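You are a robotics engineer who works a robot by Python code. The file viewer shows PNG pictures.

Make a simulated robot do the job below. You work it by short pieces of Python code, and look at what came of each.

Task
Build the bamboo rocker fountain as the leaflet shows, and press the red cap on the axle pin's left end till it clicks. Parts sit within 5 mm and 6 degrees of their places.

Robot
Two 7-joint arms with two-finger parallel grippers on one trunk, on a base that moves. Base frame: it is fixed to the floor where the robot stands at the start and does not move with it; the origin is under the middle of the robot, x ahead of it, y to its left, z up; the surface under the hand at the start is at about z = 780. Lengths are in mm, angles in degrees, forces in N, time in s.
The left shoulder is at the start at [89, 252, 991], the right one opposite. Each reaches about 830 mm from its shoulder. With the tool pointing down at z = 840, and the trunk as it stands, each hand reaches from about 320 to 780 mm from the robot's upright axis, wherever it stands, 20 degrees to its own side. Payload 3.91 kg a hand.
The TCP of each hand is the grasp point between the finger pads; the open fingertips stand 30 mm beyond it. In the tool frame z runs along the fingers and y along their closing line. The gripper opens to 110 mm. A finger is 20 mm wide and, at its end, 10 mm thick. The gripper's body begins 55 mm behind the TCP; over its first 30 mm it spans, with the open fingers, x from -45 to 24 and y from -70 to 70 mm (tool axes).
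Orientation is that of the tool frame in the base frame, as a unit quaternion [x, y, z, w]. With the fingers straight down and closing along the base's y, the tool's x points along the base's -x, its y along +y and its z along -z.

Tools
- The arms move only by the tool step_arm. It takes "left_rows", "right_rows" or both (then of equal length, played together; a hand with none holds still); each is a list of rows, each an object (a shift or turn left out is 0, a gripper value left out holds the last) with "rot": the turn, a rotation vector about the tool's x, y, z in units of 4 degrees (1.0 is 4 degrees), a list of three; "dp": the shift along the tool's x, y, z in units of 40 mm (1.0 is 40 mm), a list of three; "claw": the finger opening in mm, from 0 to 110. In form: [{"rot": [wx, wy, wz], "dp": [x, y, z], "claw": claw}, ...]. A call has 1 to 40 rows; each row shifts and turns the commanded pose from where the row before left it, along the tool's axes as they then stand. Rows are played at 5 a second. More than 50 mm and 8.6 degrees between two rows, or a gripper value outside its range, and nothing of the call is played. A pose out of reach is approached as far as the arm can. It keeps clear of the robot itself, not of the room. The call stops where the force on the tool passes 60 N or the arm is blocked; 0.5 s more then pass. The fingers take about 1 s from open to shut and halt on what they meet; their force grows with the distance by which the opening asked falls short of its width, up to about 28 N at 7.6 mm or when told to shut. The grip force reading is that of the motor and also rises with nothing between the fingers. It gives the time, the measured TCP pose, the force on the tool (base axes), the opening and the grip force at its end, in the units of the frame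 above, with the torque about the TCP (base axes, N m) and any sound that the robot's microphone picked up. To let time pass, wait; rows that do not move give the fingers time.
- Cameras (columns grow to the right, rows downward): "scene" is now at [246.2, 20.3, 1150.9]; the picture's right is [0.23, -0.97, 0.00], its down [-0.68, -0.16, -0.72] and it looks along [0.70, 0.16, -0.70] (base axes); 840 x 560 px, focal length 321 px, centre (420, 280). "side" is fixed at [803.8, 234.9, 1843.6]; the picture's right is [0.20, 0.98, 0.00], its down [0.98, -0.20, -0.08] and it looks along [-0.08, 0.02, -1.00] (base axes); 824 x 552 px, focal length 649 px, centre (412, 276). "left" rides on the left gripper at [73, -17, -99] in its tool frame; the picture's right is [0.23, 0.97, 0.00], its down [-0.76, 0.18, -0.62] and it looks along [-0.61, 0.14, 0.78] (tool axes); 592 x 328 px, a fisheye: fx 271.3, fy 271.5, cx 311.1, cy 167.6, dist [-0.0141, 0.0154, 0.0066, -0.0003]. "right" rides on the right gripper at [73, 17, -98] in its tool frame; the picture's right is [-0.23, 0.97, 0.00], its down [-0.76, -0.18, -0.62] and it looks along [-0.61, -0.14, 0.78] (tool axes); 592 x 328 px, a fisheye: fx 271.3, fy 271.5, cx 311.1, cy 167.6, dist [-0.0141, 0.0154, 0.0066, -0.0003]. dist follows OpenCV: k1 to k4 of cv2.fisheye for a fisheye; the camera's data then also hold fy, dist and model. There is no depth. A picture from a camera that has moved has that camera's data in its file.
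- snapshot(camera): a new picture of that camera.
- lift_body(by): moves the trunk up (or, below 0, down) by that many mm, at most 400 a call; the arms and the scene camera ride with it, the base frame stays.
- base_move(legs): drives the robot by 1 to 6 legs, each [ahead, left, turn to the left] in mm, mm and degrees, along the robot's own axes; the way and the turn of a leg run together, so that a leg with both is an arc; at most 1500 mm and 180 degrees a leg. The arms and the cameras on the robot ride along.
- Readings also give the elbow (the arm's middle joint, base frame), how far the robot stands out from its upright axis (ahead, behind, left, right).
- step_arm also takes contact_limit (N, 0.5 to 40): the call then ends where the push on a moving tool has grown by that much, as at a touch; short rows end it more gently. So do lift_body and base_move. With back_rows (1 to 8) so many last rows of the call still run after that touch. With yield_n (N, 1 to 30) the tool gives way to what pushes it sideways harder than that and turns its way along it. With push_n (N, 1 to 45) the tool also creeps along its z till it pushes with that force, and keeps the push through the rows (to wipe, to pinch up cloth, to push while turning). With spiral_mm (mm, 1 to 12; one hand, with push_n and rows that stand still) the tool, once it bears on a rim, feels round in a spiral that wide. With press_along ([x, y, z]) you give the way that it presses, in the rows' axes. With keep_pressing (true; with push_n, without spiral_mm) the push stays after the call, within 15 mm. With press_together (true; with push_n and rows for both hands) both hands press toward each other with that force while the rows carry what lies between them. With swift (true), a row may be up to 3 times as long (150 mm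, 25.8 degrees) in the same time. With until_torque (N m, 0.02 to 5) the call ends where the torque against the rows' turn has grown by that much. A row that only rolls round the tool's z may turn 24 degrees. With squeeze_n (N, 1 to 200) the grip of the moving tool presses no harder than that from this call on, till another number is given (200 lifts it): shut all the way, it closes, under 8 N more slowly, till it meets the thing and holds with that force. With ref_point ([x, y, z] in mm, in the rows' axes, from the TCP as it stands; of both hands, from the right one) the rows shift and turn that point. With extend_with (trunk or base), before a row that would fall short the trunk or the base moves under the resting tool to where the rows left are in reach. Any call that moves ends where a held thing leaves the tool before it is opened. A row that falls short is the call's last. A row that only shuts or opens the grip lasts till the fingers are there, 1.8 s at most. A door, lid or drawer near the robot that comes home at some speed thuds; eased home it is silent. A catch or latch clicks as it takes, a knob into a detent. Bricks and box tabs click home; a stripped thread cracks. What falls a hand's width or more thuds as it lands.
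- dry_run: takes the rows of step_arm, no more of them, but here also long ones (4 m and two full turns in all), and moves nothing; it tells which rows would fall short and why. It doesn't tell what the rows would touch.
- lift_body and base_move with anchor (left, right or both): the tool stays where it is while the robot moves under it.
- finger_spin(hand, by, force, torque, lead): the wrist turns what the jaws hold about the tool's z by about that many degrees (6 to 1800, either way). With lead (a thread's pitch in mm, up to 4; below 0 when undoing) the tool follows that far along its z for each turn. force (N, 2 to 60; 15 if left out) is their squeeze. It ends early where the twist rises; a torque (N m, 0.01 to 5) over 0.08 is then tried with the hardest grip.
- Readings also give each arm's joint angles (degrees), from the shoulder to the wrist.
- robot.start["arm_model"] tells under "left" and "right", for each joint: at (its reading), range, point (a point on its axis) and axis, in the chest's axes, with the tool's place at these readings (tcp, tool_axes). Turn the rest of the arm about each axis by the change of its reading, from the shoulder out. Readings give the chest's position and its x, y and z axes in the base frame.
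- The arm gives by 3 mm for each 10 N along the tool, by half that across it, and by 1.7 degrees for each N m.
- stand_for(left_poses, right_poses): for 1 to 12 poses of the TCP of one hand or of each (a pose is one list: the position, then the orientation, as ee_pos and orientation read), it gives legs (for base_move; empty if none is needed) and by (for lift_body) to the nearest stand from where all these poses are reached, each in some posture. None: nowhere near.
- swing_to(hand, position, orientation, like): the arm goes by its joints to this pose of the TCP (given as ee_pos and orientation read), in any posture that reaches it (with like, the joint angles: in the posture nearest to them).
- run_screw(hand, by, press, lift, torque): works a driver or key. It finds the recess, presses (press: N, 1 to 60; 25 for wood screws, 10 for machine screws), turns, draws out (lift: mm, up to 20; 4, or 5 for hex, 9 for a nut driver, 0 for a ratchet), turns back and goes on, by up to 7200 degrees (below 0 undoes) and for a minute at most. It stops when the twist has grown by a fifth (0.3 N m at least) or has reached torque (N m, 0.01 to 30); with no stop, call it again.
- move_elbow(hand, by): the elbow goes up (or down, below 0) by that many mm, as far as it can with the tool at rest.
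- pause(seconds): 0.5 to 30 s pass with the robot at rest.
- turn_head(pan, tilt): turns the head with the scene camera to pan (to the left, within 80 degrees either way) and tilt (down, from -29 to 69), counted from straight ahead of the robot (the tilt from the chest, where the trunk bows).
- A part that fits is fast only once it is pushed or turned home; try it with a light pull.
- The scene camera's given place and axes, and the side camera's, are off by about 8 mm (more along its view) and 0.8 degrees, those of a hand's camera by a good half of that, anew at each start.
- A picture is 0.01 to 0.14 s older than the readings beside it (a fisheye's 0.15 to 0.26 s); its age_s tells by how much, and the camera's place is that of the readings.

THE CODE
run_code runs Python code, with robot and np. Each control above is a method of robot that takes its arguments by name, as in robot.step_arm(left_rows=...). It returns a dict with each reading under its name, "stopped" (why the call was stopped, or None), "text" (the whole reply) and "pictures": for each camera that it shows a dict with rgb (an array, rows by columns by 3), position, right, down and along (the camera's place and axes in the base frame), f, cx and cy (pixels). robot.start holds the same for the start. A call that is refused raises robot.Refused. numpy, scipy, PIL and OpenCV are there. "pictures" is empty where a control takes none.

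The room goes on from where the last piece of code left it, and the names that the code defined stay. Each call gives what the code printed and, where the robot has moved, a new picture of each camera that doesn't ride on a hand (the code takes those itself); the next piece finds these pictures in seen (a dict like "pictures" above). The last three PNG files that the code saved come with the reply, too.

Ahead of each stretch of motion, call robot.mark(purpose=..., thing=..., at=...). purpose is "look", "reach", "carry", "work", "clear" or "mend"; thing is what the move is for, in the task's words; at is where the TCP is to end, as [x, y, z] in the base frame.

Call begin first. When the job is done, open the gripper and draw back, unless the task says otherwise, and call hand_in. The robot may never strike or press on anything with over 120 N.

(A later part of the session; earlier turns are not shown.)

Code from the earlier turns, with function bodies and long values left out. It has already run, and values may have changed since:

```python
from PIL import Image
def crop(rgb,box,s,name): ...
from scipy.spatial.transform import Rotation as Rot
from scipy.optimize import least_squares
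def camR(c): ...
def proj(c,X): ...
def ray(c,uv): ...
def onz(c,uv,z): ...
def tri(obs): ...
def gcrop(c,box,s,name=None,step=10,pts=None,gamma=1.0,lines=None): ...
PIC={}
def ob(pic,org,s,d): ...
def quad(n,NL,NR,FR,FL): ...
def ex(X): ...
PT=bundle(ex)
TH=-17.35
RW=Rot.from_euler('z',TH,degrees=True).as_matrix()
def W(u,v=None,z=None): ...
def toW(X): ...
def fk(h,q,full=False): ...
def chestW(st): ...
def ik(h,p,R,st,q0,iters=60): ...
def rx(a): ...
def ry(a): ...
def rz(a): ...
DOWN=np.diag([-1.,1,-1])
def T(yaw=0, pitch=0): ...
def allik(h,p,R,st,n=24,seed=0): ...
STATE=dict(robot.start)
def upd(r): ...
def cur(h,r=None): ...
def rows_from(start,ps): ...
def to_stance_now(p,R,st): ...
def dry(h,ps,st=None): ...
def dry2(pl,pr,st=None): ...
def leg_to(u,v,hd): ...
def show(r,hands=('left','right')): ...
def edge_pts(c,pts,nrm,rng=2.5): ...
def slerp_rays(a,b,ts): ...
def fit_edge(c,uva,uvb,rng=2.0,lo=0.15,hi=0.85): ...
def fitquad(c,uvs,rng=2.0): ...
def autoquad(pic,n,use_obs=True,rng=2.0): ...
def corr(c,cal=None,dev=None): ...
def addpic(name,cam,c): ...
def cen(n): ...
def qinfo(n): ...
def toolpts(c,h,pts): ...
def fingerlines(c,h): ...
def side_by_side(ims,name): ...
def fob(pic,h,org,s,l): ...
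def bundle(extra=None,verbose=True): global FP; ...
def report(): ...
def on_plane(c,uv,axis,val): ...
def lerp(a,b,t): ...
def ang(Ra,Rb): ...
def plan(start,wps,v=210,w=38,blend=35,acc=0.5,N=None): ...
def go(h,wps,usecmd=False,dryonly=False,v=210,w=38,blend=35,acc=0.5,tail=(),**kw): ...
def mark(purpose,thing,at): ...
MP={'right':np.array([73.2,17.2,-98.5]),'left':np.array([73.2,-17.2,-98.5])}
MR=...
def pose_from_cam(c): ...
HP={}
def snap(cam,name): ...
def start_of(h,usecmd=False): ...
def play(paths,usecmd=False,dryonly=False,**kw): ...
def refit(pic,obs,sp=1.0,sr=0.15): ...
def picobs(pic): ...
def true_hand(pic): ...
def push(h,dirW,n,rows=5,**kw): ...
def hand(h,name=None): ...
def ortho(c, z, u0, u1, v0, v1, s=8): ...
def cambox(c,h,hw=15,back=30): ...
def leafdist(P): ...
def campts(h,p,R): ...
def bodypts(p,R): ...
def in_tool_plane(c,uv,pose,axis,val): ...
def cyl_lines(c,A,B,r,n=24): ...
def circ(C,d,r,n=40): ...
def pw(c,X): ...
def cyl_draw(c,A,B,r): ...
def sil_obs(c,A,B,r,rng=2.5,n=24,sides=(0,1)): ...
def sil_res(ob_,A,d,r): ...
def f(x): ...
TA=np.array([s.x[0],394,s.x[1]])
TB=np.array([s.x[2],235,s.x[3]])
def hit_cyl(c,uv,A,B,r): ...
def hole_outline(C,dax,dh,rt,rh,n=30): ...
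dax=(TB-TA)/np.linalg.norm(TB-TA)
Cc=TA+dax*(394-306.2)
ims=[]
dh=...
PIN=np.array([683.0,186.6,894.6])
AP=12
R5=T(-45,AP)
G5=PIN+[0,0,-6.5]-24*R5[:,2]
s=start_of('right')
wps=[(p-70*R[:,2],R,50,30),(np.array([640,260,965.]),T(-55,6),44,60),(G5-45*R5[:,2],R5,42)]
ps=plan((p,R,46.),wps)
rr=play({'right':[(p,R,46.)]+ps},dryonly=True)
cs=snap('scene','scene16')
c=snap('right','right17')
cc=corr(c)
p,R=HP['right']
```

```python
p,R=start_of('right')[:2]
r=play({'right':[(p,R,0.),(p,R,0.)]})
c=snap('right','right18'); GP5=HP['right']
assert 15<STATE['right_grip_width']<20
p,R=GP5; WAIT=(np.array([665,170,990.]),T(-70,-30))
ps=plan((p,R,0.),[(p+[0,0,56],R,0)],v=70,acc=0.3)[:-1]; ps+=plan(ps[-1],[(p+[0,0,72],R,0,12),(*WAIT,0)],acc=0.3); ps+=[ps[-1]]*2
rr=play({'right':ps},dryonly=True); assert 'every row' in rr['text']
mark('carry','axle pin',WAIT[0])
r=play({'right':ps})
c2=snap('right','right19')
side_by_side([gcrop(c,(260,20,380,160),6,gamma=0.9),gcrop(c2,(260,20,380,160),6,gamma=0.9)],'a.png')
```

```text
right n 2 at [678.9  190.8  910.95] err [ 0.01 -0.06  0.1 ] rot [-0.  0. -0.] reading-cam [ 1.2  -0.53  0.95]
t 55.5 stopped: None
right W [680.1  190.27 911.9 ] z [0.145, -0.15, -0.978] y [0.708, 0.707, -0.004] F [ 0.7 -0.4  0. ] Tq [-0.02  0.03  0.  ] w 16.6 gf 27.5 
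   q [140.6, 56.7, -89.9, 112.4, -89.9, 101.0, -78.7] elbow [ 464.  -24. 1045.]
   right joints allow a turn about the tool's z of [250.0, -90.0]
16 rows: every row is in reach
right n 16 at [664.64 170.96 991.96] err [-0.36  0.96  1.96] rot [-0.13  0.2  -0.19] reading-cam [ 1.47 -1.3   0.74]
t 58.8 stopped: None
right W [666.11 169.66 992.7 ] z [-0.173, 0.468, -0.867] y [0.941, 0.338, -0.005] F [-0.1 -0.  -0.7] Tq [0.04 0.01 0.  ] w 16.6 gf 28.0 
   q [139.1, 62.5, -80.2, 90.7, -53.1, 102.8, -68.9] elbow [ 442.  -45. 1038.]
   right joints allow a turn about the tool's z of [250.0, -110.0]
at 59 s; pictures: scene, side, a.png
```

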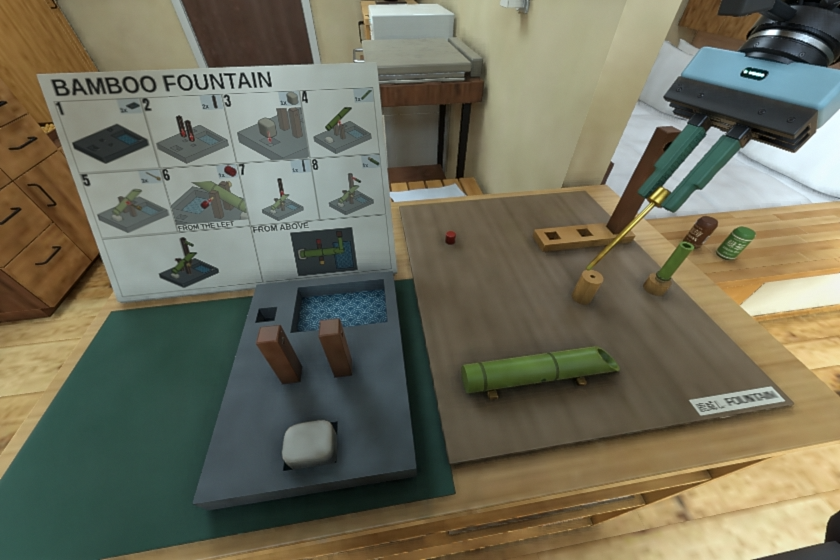

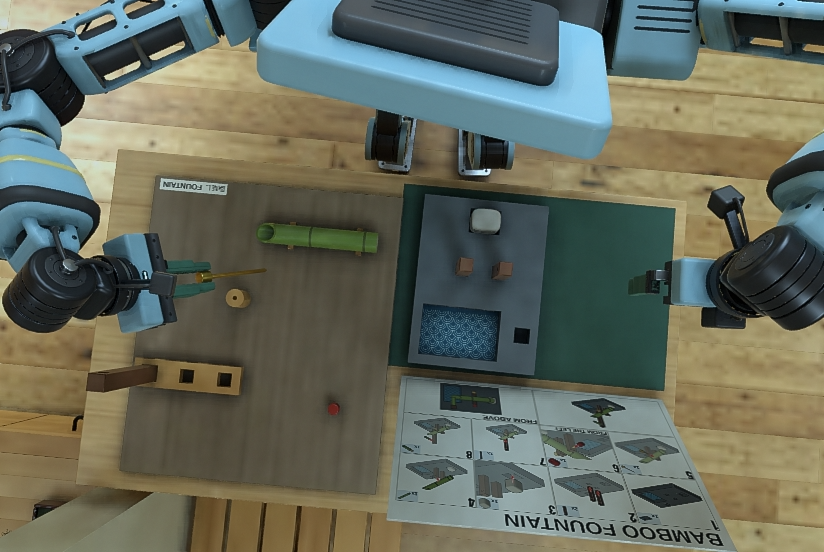

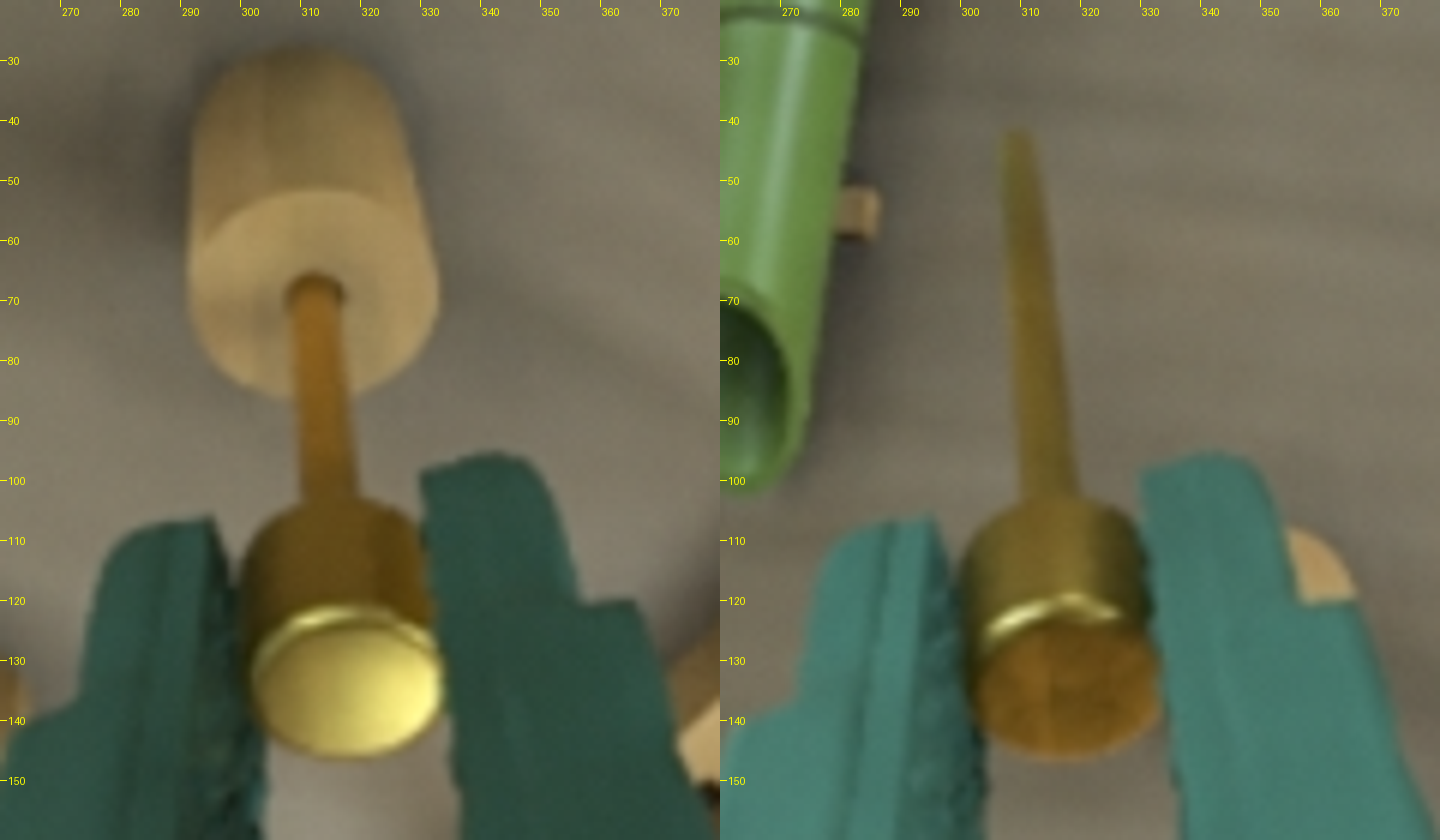

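```python
cs=snap('scene','scene19'); cd=snap('side','side19'); p,R=HP['right']
HEADT=GP5[1].T@(PIN-GP5[0]); AXT=GP5[1].T@np.array([0,0,-1.]); print(HEADT,AXT)
def pin_draw(c,pose,L=106):
    p,R=pose; top=p+R@HEADT; a=R@AXT; return cyl_draw(c,top,top+15*a,8.7)+cyl_draw(c,top+15*a,top+L*a,2.5)
side_by_side([gcrop(cs,(575,170,690,285),7,gamma=0.8,lines=pin_draw(corr(cs),(p,R))),gcrop(cd,(185,255,275,295),7,gamma=0.8,lines=pin_draw(corr(cd),(p,R)))],'a.png')
gcrop(PIC['right19'],(280,30,350,155),9,'b.png',gamma=0.8,lines=pin_draw(corr(PIC['right19']),(p,R)))
x,y,hd=STATE['robot x, y, heading']; STN=(*toW([x,y,0])[:2],hd-TH)
def fkW(h,q):
    cp=toW(STATE['chest position']); cR=RW.T@np.array(STATE['chest axes']).T; p,R,pts,_=fk(h,q,True); return cR@p+cp,cR@R,pts@cR.T+cp
q0=np.array(STATE['left_joint angles']); print(fkW('left',q0)[0],HP['left'][0])
for tgt,Rt in [((573,400,960),T(-85,-5)),((590,560,1010),T(-50,0))]:
    q1,e,el,mg=ik('left',tgt,Rt,STN,[127,0,-88,90,90,-92,20]); print(tgt,q1.round(),e,mg)
    for t in np.linspace(0,1,7):
        pp,RR,pts=fkW('left',q0*(1-t)+q1*t); print('  ',pp.round(),RR[:,2].round(2),'elbow',pts[3].round(),'wrist',pts[5].round())
```

```text
[-2.3  -0.02 17.22] [0.21 0.   0.98]
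[ 622.56  787.32 1079.96] [ 621.55  786.77 1080.8 ]
(573, 400, 960) [ 147.   -5.  -84.   87.  111. -100.    7.] 3.9545385278702366e-13 14.596077805062478
   [ 623.  787. 1080.] [-0. -0. -1.] elbow [ 360.  944. 1229.] wrist [ 623.  787. 1270.]
   [ 581.  947. 1071.] [ 0.16 -0.26 -0.95] elbow [ 263. 1034. 1144.] wrist [ 550.  997. 1252.]
   [581. 983. 982.] [ 0.21 -0.57 -0.79] elbow [ 258. 1070. 1011.] wrist [ 541. 1092. 1133.]
   [642. 882. 922.] [ 0.05 -0.78 -0.62] elbow [ 351. 1042.  914.] wrist [ 632. 1030. 1040.]
   [682. 696. 940.] [-0.22 -0.74 -0.63] elbow [480. 956. 912.] wrist [ 723.  837. 1060.]
   [640. 511. 978.] [-0.31 -0.42 -0.85] elbow [ 563.  830. 1001.] wrist [ 700.  590. 1140.]
   [567. 399. 966.] [-0.    0.09 -1.  ] elbow [ 551.  688. 1115.] wrist [ 568.  382. 1155.]
(590, 560, 1010) [ 149.   24.  -79.  105.  116. -103.   35.] 3.2704414855798005e-13 11.756011651166986
   [ 623.  787. 1080.] [-0. -0. -1.] elbow [ 360.  944. 1229.] wrist [ 623.  787. 1270.]
   [ 573.  923. 1084.] [ 0.13 -0.18 -0.97] elbow [ 263. 1021. 1169.] wrist [ 548.  958. 1269.]
   [ 553.  967. 1024.] [ 0.19 -0.43 -0.88] elbow [ 237. 1063. 1063.] wrist [ 517. 1050. 1191.]
   [586. 913. 972.] [ 0.11 -0.63 -0.77] elbow [ 295. 1066.  972.] wrist [ 565. 1033. 1118.]
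   [624. 791. 974.] [-0.07 -0.65 -0.76] elbow [ 403. 1026.  950.] wrist [ 637.  914. 1117.]
   [ 619.  655. 1003.] [-0.16 -0.43 -0.89] elbow [ 498.  951. 1011.] wrist [ 649.  736. 1172.]
   [ 584.  559. 1016.] [ 0.  0. -1.] elbow [ 529.  851. 1122.] wrist [ 583.  559. 1206.]
at 59 s; pictures: a.png, b.png
```

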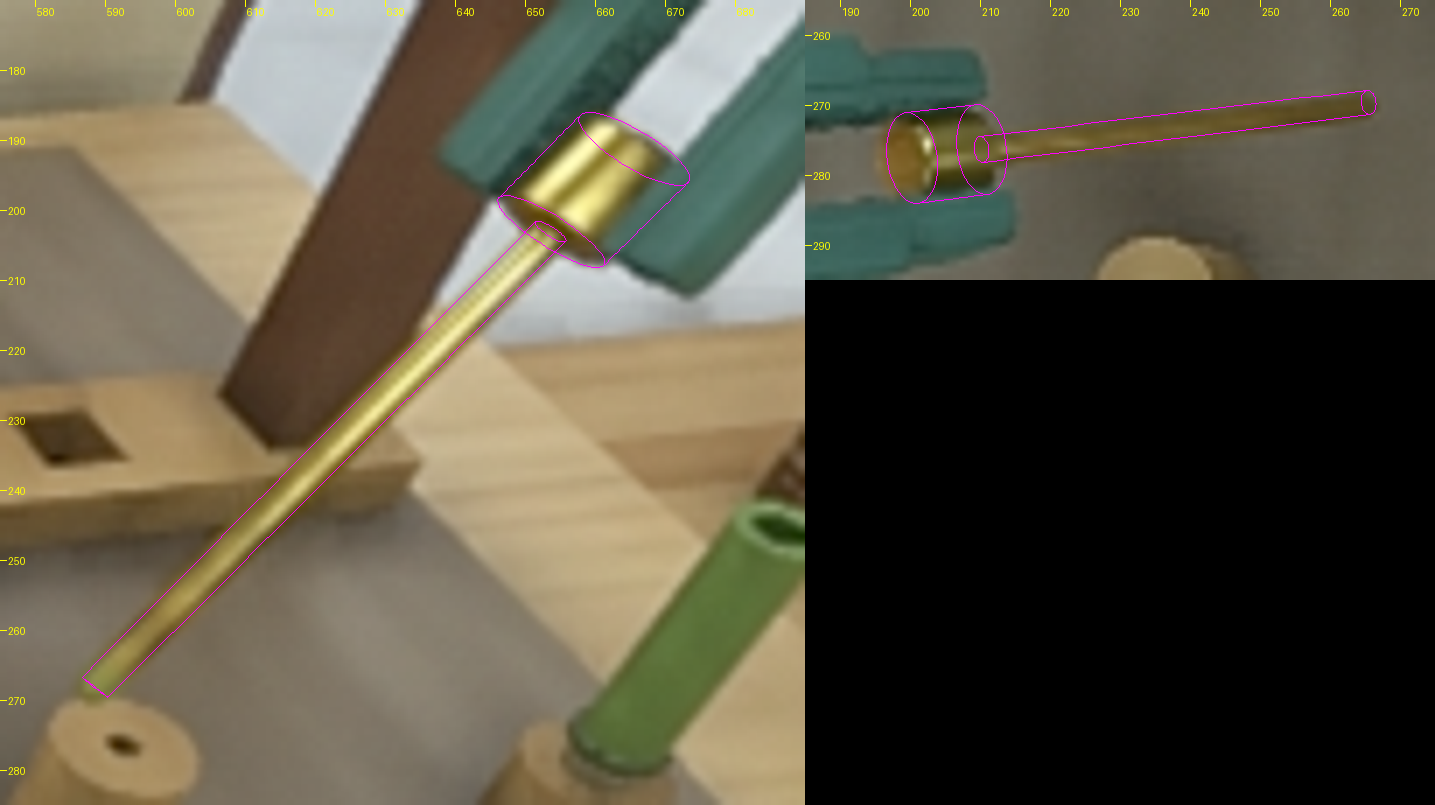

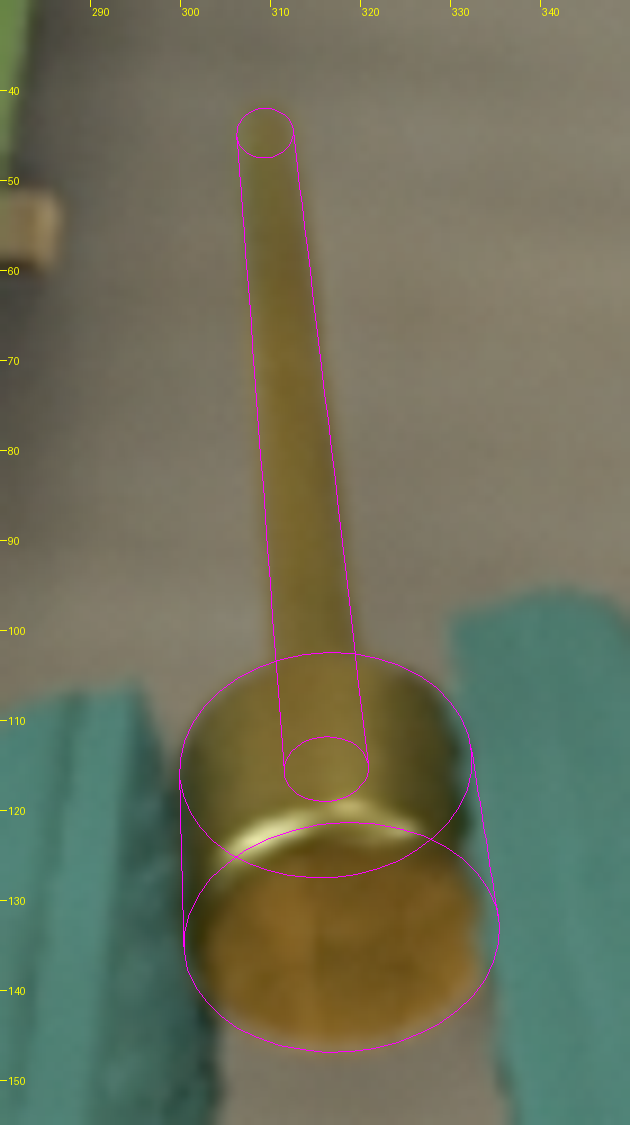

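```python
def quatB(R): return Rot.from_matrix(RW@R).as_quat().tolist()
tgt=np.array([578,420,985.]); Rt=T(-82,-4)
q1,e,el,mg=ik('left',tgt,Rt,STN,[127,0,-88,90,90,-92,20]); print(q1.round())
mark('reach','bamboo tube',(572,344,822))
r=upd(robot.swing_to(hand='left',position=W(tgt).tolist(),orientation=quatB(Rt),like=[float(v) for v in q1])); show(r)
hand('left'); print(HP['left'][0])
```

```text
[ 149.   -1.  -82.   88.  113. -102.    9.]
t 65.2 stopped: None
left W [578.35 420.71 984.1 ] z [-0.008, 0.069, -0.998] y [0.99, 0.142, 0.002] F [-0.1 -0.4 -0.8] Tq [ 0.05 -0.    0.01] w 110.0 gf 0.0 
   q [147.5, -0.9, -82.3, 87.9, 112.0, -101.5, 8.0] elbow [ 553.  708. 1122.]
right W [666.3  169.72 992.2 ] z [-0.172, 0.474, -0.864] y [0.94, 0.34, -0.001] F [-0.1  0.3 -0.7] Tq [-0.04 -0.    0.01] w 16.6 gf 28.1 
   q [138.4, 62.6, -79.8, 90.7, -53.1, 102.6, -69.2] elbow [ 440.  -45. 1040.]
[577.8  421.5  984.11]
at 65 s; pictures: scene, side
```

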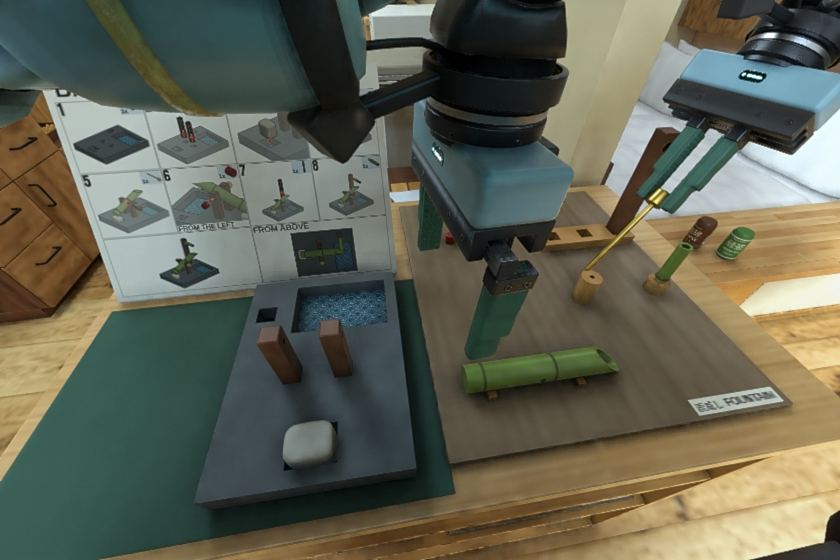

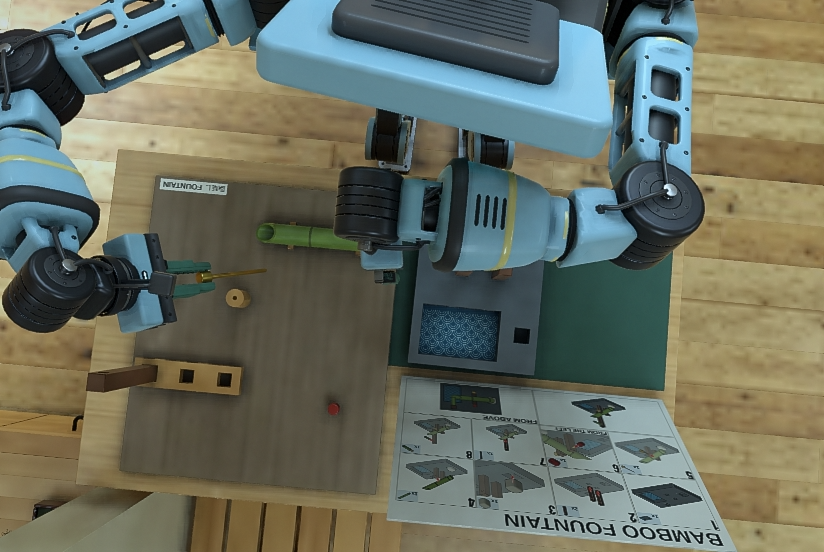

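```python
R4=T(-89.43,-8); C4=np.array([572.2,344.2,801.8]); G4=C4-20*R4[:,2]; print(G4)
wps=[(G4-48*R4[:,2],R4,58)]
rr=go('left',wps+[(G4,R4,58)],dryonly=True); assert 'every row' in rr['text']
r=go('left',wps,tail=[None]*3)
c=snap('left','left20'); cc=corr(c); dh=np.cross(dax,[0,0,1.]); dh/=np.linalg.norm(dh)
gcrop(c,(180,0,440,240),5,'a.png',gamma=0.8,lines=cyl_draw(cc,TA,TB,16)+[pw(cc,hole_outline(Cc,dax,sg*dh,16,3.2)) for sg in (1,-1)]+fingerlines(c,'left'))
Image.fromarray(c['rgb']).resize((1184,656),Image.LANCZOS).save('b.png')
```

```text
[572.23 341.42 821.61]
7 rows: left hand would fall short: row 4, 5 (row 4: the arm would meet the robot's body; short by 39.0 mm and 2.0 degrees; the last pose is in reach with the trunk moved by 100.0 mm; with extend_with the robot looks for a place from which the rows are in reach)
Traceback (most recent call last):
  File "code59", line 4, in <module>
    rr=go('left',wps+[(G4,R4,58)],dryonly=True); assert 'every row' in rr['text']
                                                        ^^^^^^^^^^^^^^^^^^^^^^^^^
AssertionError
at 65 s; pictures: scene, side
```

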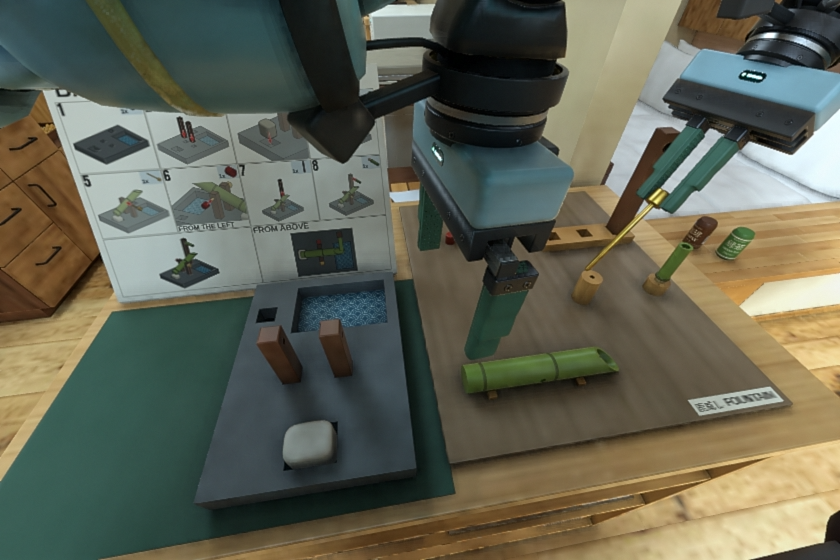

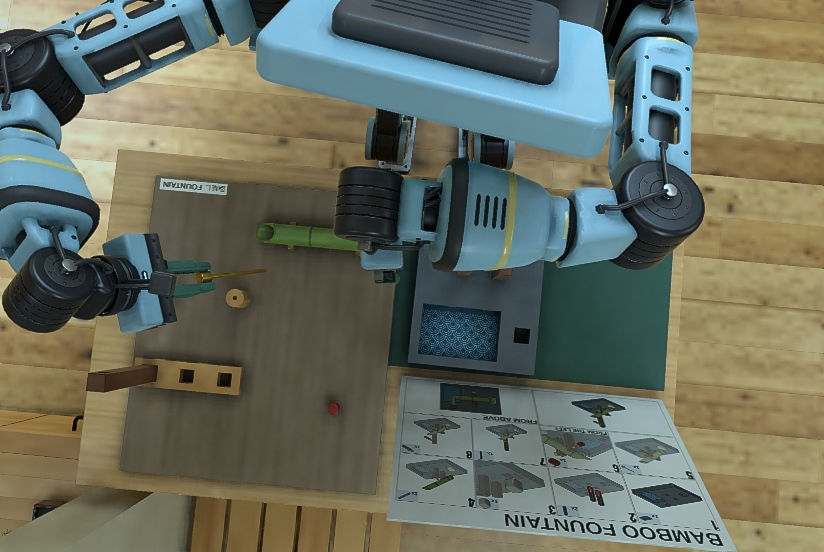

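```python
for a in (-8,-4,0,4):
    R=T(-89.43,a); G=C4-20*R[:,2]; print(a,end=' ')
    rr=go('left',[(np.array([574,385,900.]),R,58),(G+[0,6,40],R,58),(G,R,58)],dryonly=True)
for a in (0,4):
    R=T(-89.43,a); G=C4-20*R[:,2]; Rf=T(0,a+20); Gf=np.array([565.3,563.4,864.5])-20*Rf[:,2]
    rr=go('left',[(np.array([574,385,900.]),R,58),(G+[0,6,40],R,58),(G,R,58),(G+[0,15,50],R,0),(Gf+[0,-40,70],T(-10,a+15),0),(Gf+[0,0,60],Rf,0),(Gf,Rf,0)],dryonly=True)
```

```text
-8 7 rows: left hand would fall short: row 5 (row 5: the arm would meet the robot's body; short by 37.0 mm and 0.0 degrees; the last pose is in reach with the trunk moved by 100.0 mm; with extend_with the robot looks for a place from which the rows are in reach)
-4 7 rows: every row is in reach
0 7 rows: every row is in reach
4 7 rows: every row is in reach
22 rows: every row is in reach
22 rows: every row is in reach
at 65 s; pictures: scene, side
```

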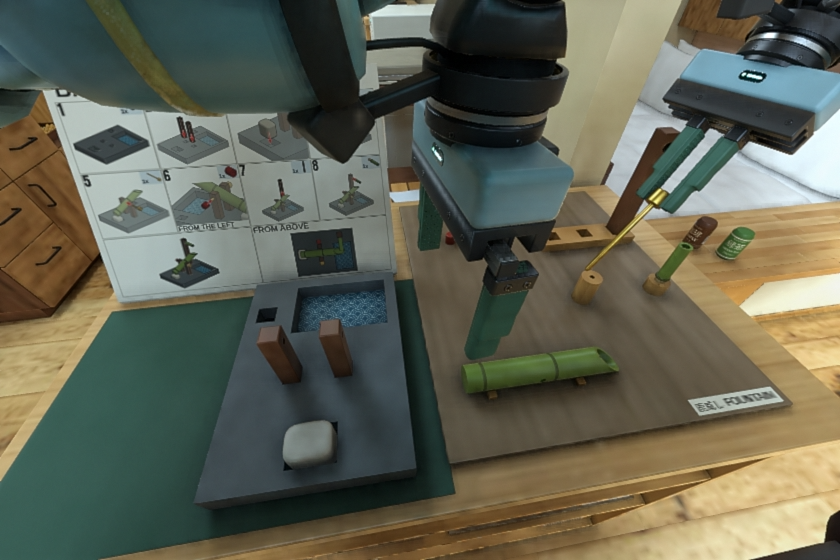

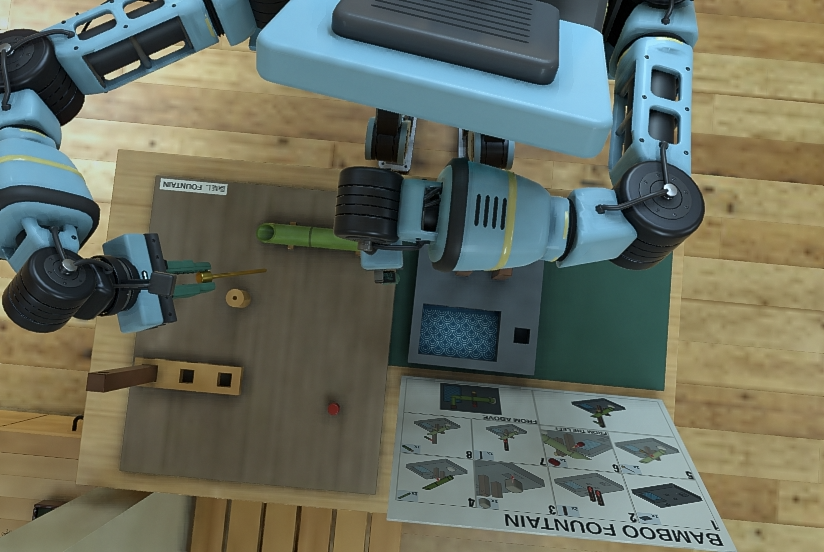

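```python
R4=T(-89.43,0); G4=C4-20*R4[:,2]; print(G4)
mark('reach','bamboo tube',G4)
wps=[(np.array([574,378,905.]),R4,70),(G4+[0,4,45],R4,58)]
r=go('left',wps,tail=[None]*3)
c=snap('left','left20'); cc=corr(c); dh=np.cross(dax,[0,0,1.]); dh/=np.linalg.norm(dh)
gcrop(c,(180,0,440,240),5,'a.png',gamma=0.8,lines=cyl_draw(cc,TA,TB,16)+[pw(cc,hole_outline(Cc,dax,sg*dh,16,3.2)) for sg in (1,-1)]+fingerlines(c,'left'))
Image.fromarray(c['rgb']).resize((1184,656),Image.LANCZOS).save('b.png')
```

```text
[572.2 344.2 821.8]
left n 9 at [571.27 347.44 867.27] err [-0.93 -0.76  0.47] rot [ 0.   -0.12  0.12] reading-cam [0.51 0.4  0.23]
t 67.3 stopped: None
left W [571.79 347.84 867.5 ] z [0.002, -0.001, -1.0] y [1.0, 0.012, 0.002] F [ 0.3 -0.   0.3] Tq [0.   0.   0.02] w 58.4 gf 0.2 
   q [137.2, -10.5, -90.0, 85.0, 101.1, -88.9, 4.3] elbow [ 560.  656. 1058.]
   left joints allow a turn about the tool's z of [170.0, -10.0]
at 67 s; pictures: scene, side, a.png, b.png
```

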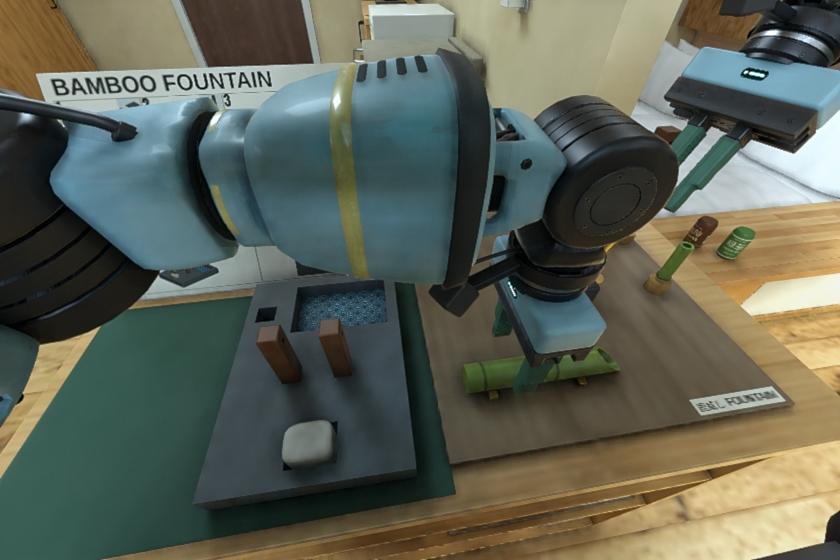

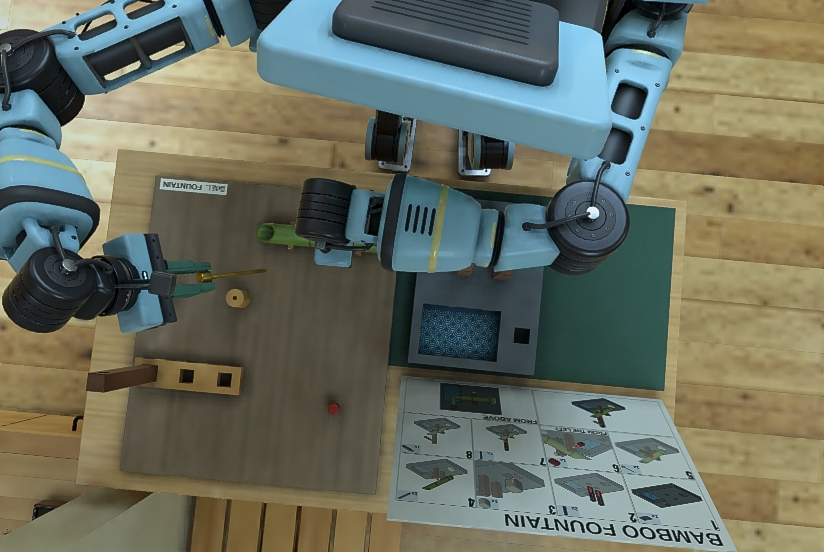

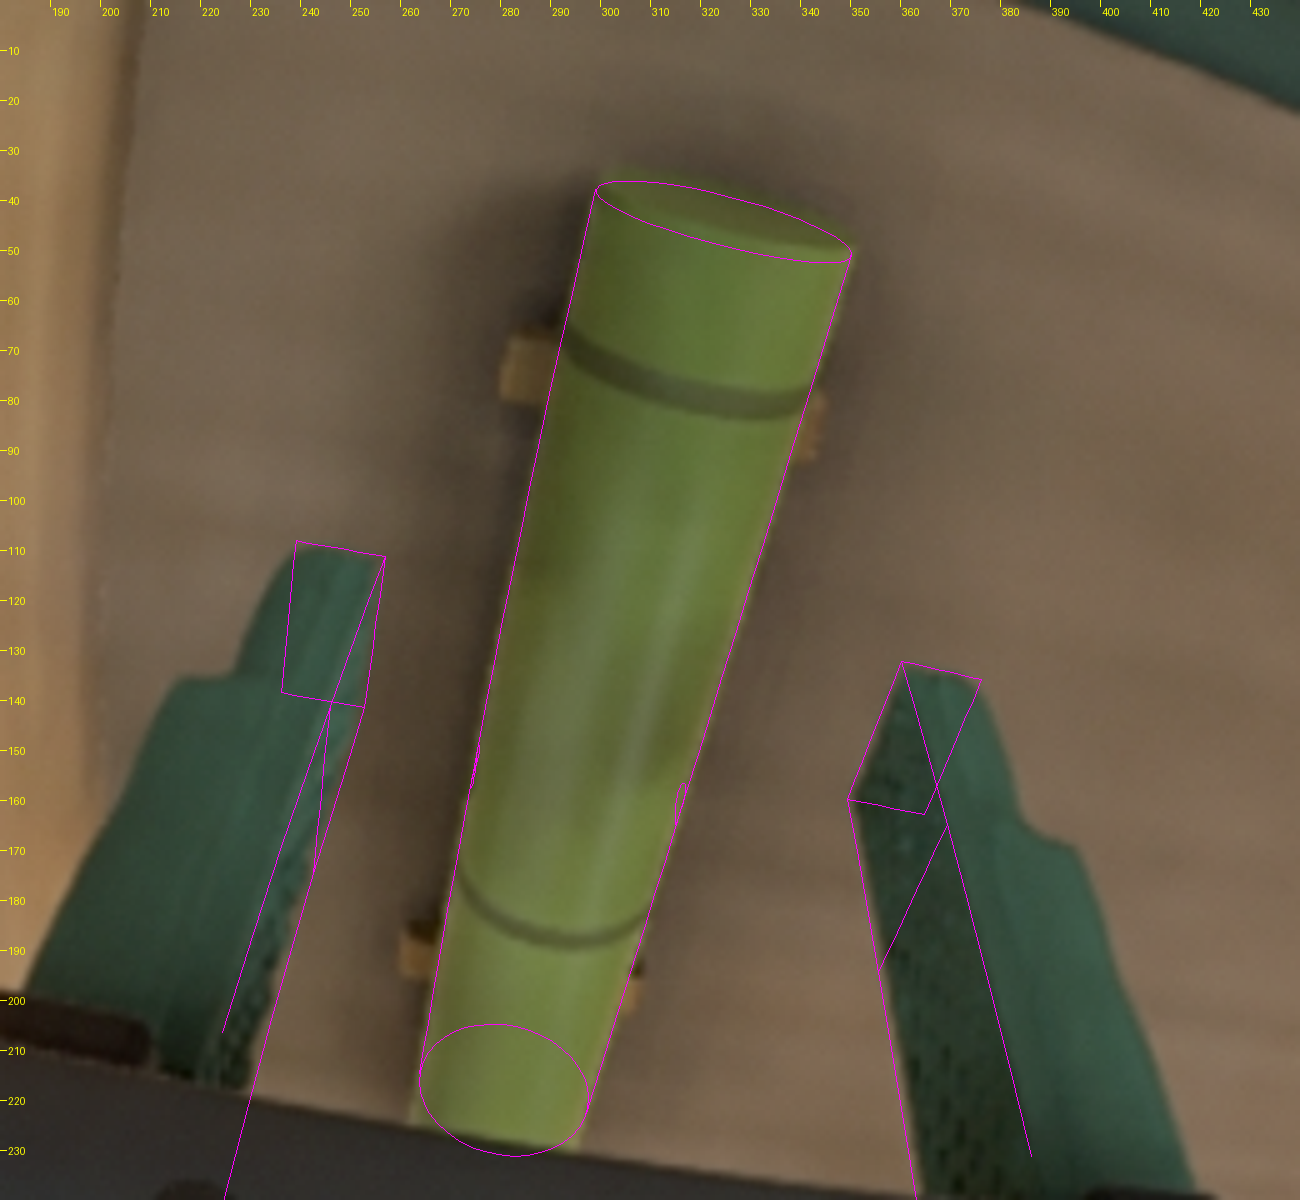

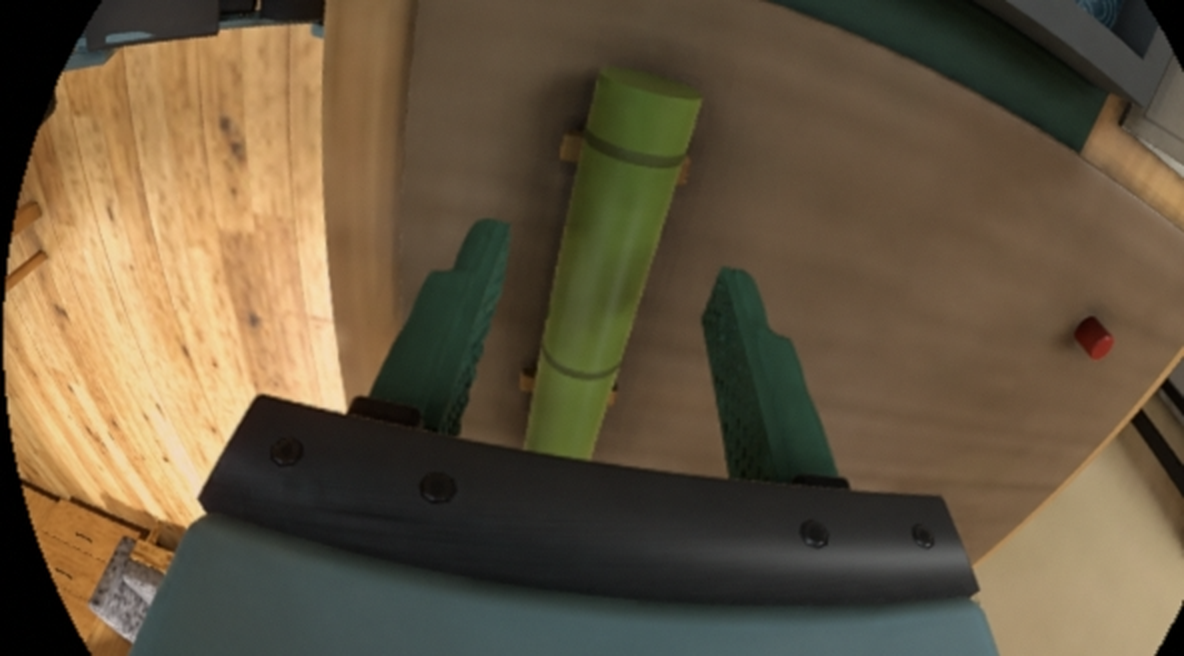

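```python
def tube_in_pic(pic,A,B,r=16):
    cc=corr(PIC[pic]); o=sil_obs(cc,A,B,r,2.5,30); d0=(B-A)/np.linalg.norm(B-A); e1=np.cross(d0,[0,0,1.]); e1/=np.linalg.norm(e1); e2=np.cross(e1,d0)
    def f(x):
        a=A+x[0]*e1+x[1]*e2; b=B+x[2]*e1+x[3]*e2; return np.concatenate([sil_res(o,a,(b-a)/np.linalg.norm(b-a),r)/0.2,x/np.array([3,1,3,1])])
    s=least_squares(f,np.zeros(4),loss='soft_l1'); x=s.x; print('tube fit',x,'e1',e1,'n',len(o[1]),'rms',0.2*np.median(np.abs(s.fun[:-4])))
    return A+x[0]*e1+x[1]*e2,B+x[2]*e1+x[3]*e2
print(tube_in_pic('left20',TA+dax*4,TB-dax*15))
r=go('left',[(G4,R4,44)],v=90,tail=[None]*2)
c=snap('left','left21'); cc=corr(c)
a,b=tube_in_pic('left21',TA+dax*4,TB-dax*50); p,R=HP['left']; print(R.T@(a-p),R.T@(b-p))
gcrop(c,(180,0,440,240),5,'a.png',gamma=0.8,lines=cyl_draw(cc,TA,TB,16)+fingerlines(c,'left'))
```

```text
tube fit [0.22 2.5  0.59 4.27] e1 [-1.   -0.01  0.  ] n 58 rms 0.07104338717610137
(array([571.5 , 390.  , 804.13]), array([572.53, 250.  , 805.97]))
left n 8 at [571.56 343.3  821.62] err [-0.64 -0.9  -0.18] rot [ 0.13  0.03 -0.26] reading-cam [-0.37 -0.57  0.08]
t 69.0 stopped: None
left W [571.18 342.73 821.7 ] z [-0.0, 0.003, -1.0] y [1.0, 0.005, -0.0] F [-0.1  0.6  0.4] Tq [ 0.02  0.01 -0.01] w 44.5 gf 0.1 
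   q [132.8, -11.2, -93.6, 85.1, 97.1, -85.8, 4.5] elbow [ 565.  652. 1030.]
   left joints allow a turn about the tool's z of [170.0, -60.0]
tube fit [0.06 1.44 0.42 1.8 ] e1 [-1.   -0.01  0.  ] n 58 rms 0.0913924093953522
[46.66  0.37 18.66] [-58.35   0.49  18.01]
at 69 s; pictures: scene, side, a.png
```

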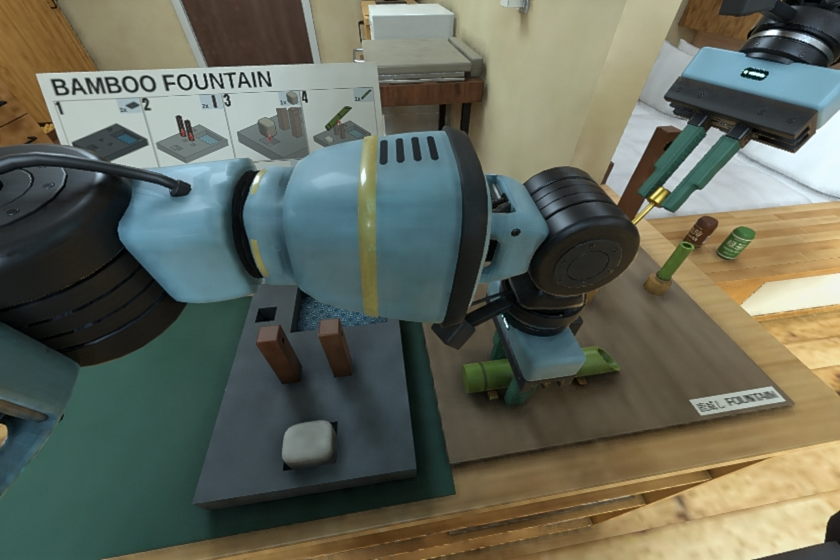

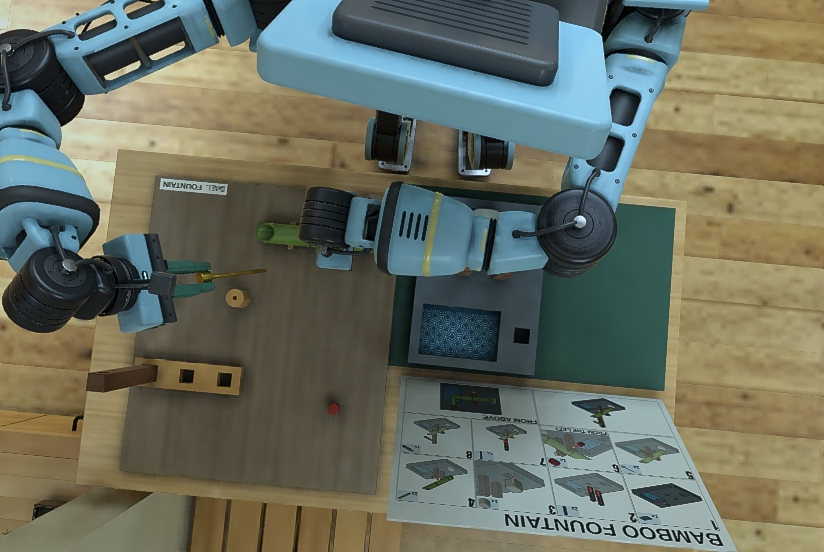

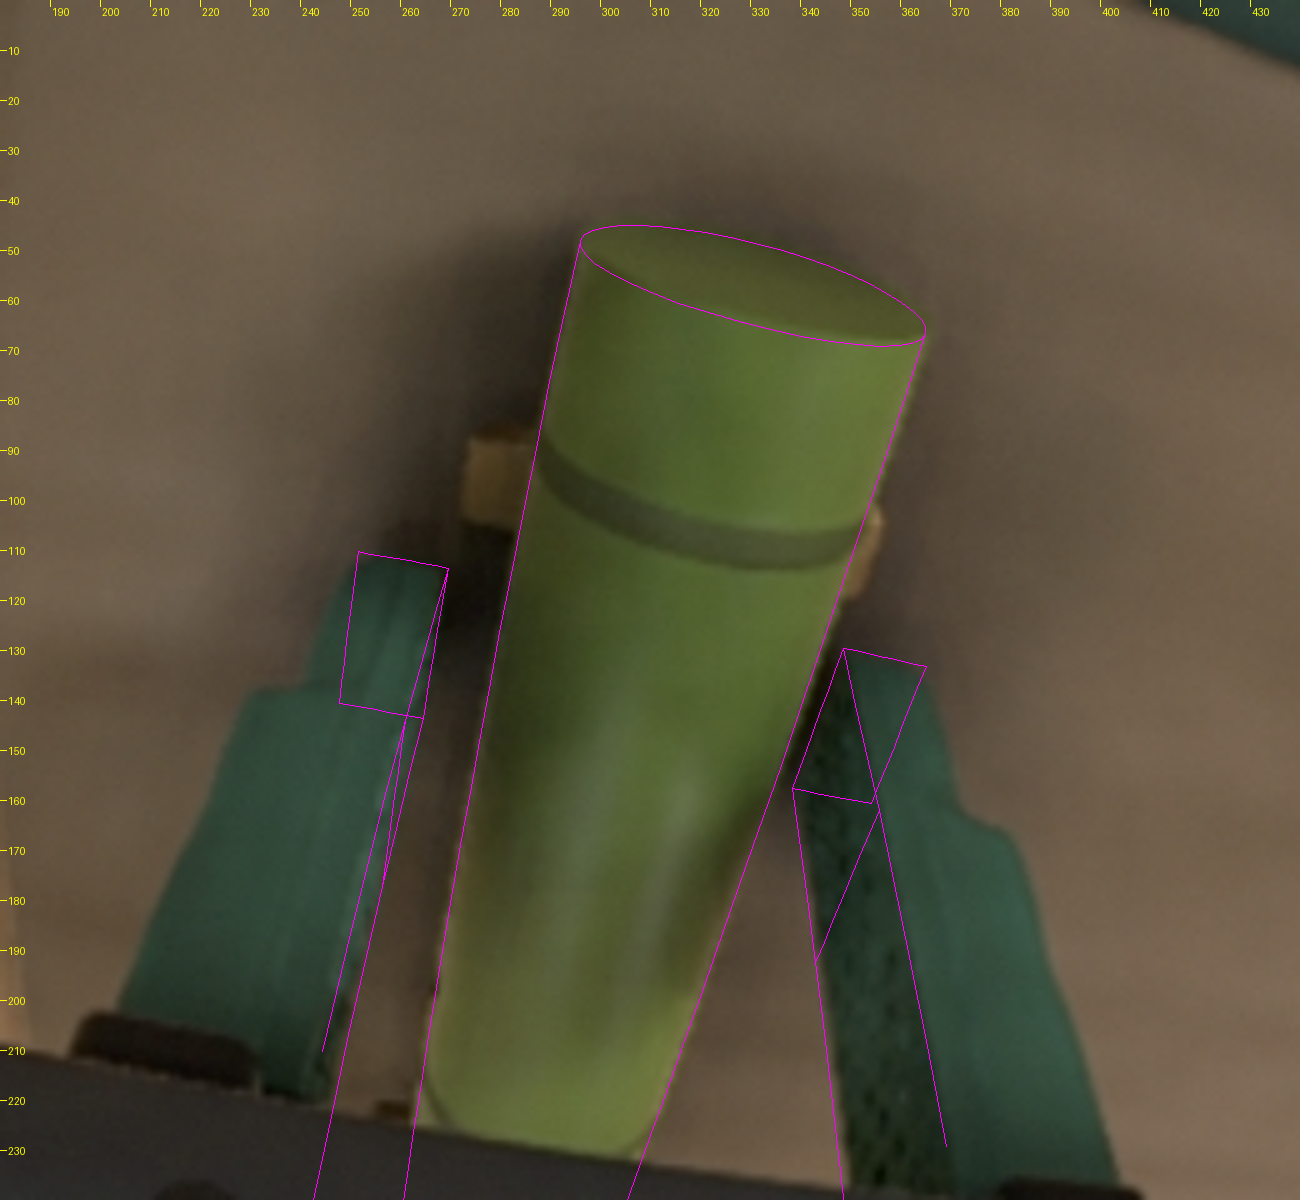

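```python
p,R=start_of('left')[:2]
r=play({'left':[(p+[0.4,0,0],R,0.),(p+[0.4,0,0],R,0.)]})
c=snap('left','left22'); cc=corr(c); GP4=HP['left']; p,R=GP4
a,b=tube_in_pic('left22',TA+dax*4,TB-dax*50); print(R.T@(a-p),R.T@(b-p))
HOLET=R.T@(np.array([572.5,305.9,802.2])-p); HOLET[1]=0; print('hole in tool',HOLET)
gcrop(c,(180,0,440,240),4,'a.png',gamma=0.8,lines=cyl_draw(cc,TA,TB,16))
PIV=np.array([601.0,563.4,878.3]); PINL=107.5; YB=-0.12
def left_pose(piv,tilt=20,roll=0):
    R=rz(YB)@ry(-tilt)@rx(roll)@DOWN; return np.array(piv,float)-R@HOLET,R
def align(a,b):
    a=a/np.linalg.norm(a); b=b/np.linalg.norm(b); v=np.cross(a,b); s=np.linalg.norm(v)
    return np.eye(3) if s<1e-12 else Rot.from_rotvec(v/s*np.arctan2(s,a@b)).as_matrix()
VD=rz(YB)@np.array([0,1.,0])
def pin_pose(tip,d=None):
    d=VD if d is None else d; R=T(-90,AP-90); R=align(R@AXT,d)@R; return np.array(tip,float)-R@(HEADT+PINL*AXT),R
def boxdist(P,lo,hi): return np.linalg.norm(np.maximum(np.maximum(np.array(lo)-P,P-np.array(hi)),0),axis=1).min()
POSTS=[((591,524.4,810),(611,544.4,891.5)),((591,582.4,810),(611,602.4,891.5))]
def tube_axis_pts(p,R): return np.array([p+R@(HOLET+[x,0,0]) for x in np.linspace(-105,89,60)])
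def pin_pts(p,R): return np.array([p+R@(HEADT+t*AXT) for t in np.linspace(0,PINL,20)])
LP1=left_pose(PIV+[0,0,36]); RP1=pin_pose([601,512,884]); print(LP1[0],RP1[0])
pl=plan(start_of('left'),[(p+[0,0,45],R,0,20),(np.array([560,450,945.]),T(-45,8),0,60),(LP1[0]+[0,-8,22],LP1[1],0,15),(*LP1,0)])
pr=plan(start_of('right'),[(RP1[0]+[10,-90,40],T(-88,-68),0,60),(*RP1,0)]); pr=[start_of('right')]*max(0,len(pl)-len(pr)+3)+pr; pl=pl+[pl[-1]]*(len(pr)-len(pl))
for (a,Ra,_),(b,Rb,_) in zip(pl,pr):
    ta=tube_axis_pts(a,Ra); pp=pin_pts(b,Rb)
    print(a.round(),b.round(),'tube-post %.0f'%(min(boxdist(ta,*B) for B in POSTS)-16),'pin-tube %.0f'%(np.linalg.norm(ta[:,None]-pp[None],axis=2).min()-16),'pin-lbody %.0f'%boxdist((pp-a)@Ra,(-45,-60,-250),(24,60,30)))
rr=play({'left':pl,'right':pr},dryonly=True)
fake=dict(PIC['right19']); fake['name']='f'; fake['position']=RW@(RP1[0]+RP1[1]@MP['right']); fake['right'],fake['down'],fake['along']=(RW@RP1[1]@MR['right']).T
print(pw(corr(fake),np.array([[601,524.4,878.3],[601,547.4,914.3],[601,547.4,930],[601,512,884]])))
```

```text
left n 2 at [572.27 342.86 822.21] err [ 0.32 -0.44  0.59] rot [-0.05  0.07 -0.02] reading-cam [ 0.62 -0.23 -0.81]
t 70.0 stopped: None
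left W [572.89 342.63 821.4 ] z [-0.003, 0.002, -1.0] y [1.0, 0.005, -0.003] F [ 0.5 -0.2  0.2] Tq [ 0.04 -0.02  0.  ] w 30.9 gf 28.6 
   q [132.7, -11.3, -93.5, 84.9, 97.2, -85.9, 4.3] elbow [ 565.  652. 1030.]
   left joints allow a turn about the tool's z of [170.0, -70.0]
tube fit [-0.06  2.18 -0.21  0.39] e1 [-1.   -0.01  0.  ] n 59 rms 0.11678962168817542
[47.12 -0.22 18.47] [-57.89   0.45  20.06]
hole in tool [-36.99   0.    19.96]
[559.42 563.49 920.41] [600.81 388.15 889.87]
[572. 343. 830.] [666. 169. 991.] tube-post 115 pin-tube 92 pin-lbody 54
[572. 343. 855.] [666. 169. 991.] tube-post 114 pin-tube 74 pin-lbody 55
[570. 359. 879.] [666. 169. 991.] tube-post 102 pin-tube 48 pin-lbody 77
[568. 376. 891.] [666. 169. 991.] tube-post 89 pin-tube 24 pin-lbody 101
[566. 394. 904.] [666. 169. 991.] tube-post 78 pin-tube 10 pin-lbody 120
[564. 411. 917.] [666. 169. 991.] tube-post 70 pin-tube 29 pin-lbody 135
[563. 429. 927.] [666. 169. 991.] tube-post 64 pin-tube 59 pin-lbody 146
[562. 446. 934.] [666. 169. 991.] tube-post 61 pin-tube 92 pin-lbody 154
[561. 464. 939.] [666. 169. 991.] tube-post 54 pin-tube 126 pin-lbody 163
[560. 481. 943.] [664. 174. 989.] tube-post 45 pin-tube 154 pin-lbody 168
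[560. 498. 944.] [658. 188. 982.] tube-post 35 pin-tube 170 pin-lbody 161
[560. 515. 943.] [648. 210. 971.] tube-post 26 pin-tube 174 pin-lbody 145
[560. 532. 943.] [638. 234. 960.] tube-post 23 pin-tube 172 pin-lbody 131
[559. 548. 941.] [628. 258. 949.] tube-post 22 pin-tube 164 pin-lbody 119
[559. 561. 928.] [618. 286. 936.] tube-post 14 pin-tube 143 pin-lbody 98
[559. 563. 920.] [610. 322. 920.] tube-post 10 pin-tube 105 pin-lbody 61
[559. 563. 920.] [604. 358. 903.] tube-post 10 pin-tube 70 pin-lbody 26
[559. 563. 920.] [602. 381. 893.] tube-post 10 pin-tube 49 pin-lbody 17
[559. 563. 920.] [601. 388. 890.] tube-post 10 pin-tube 43 pin-lbody 18
19 rows: every row is in reach
[[310.34  44.  ]
 [299.44  -1.01]
 [294.78 -17.26]
 [309.38  44.07]]
at 70 s; pictures: scene, side, a.png
```

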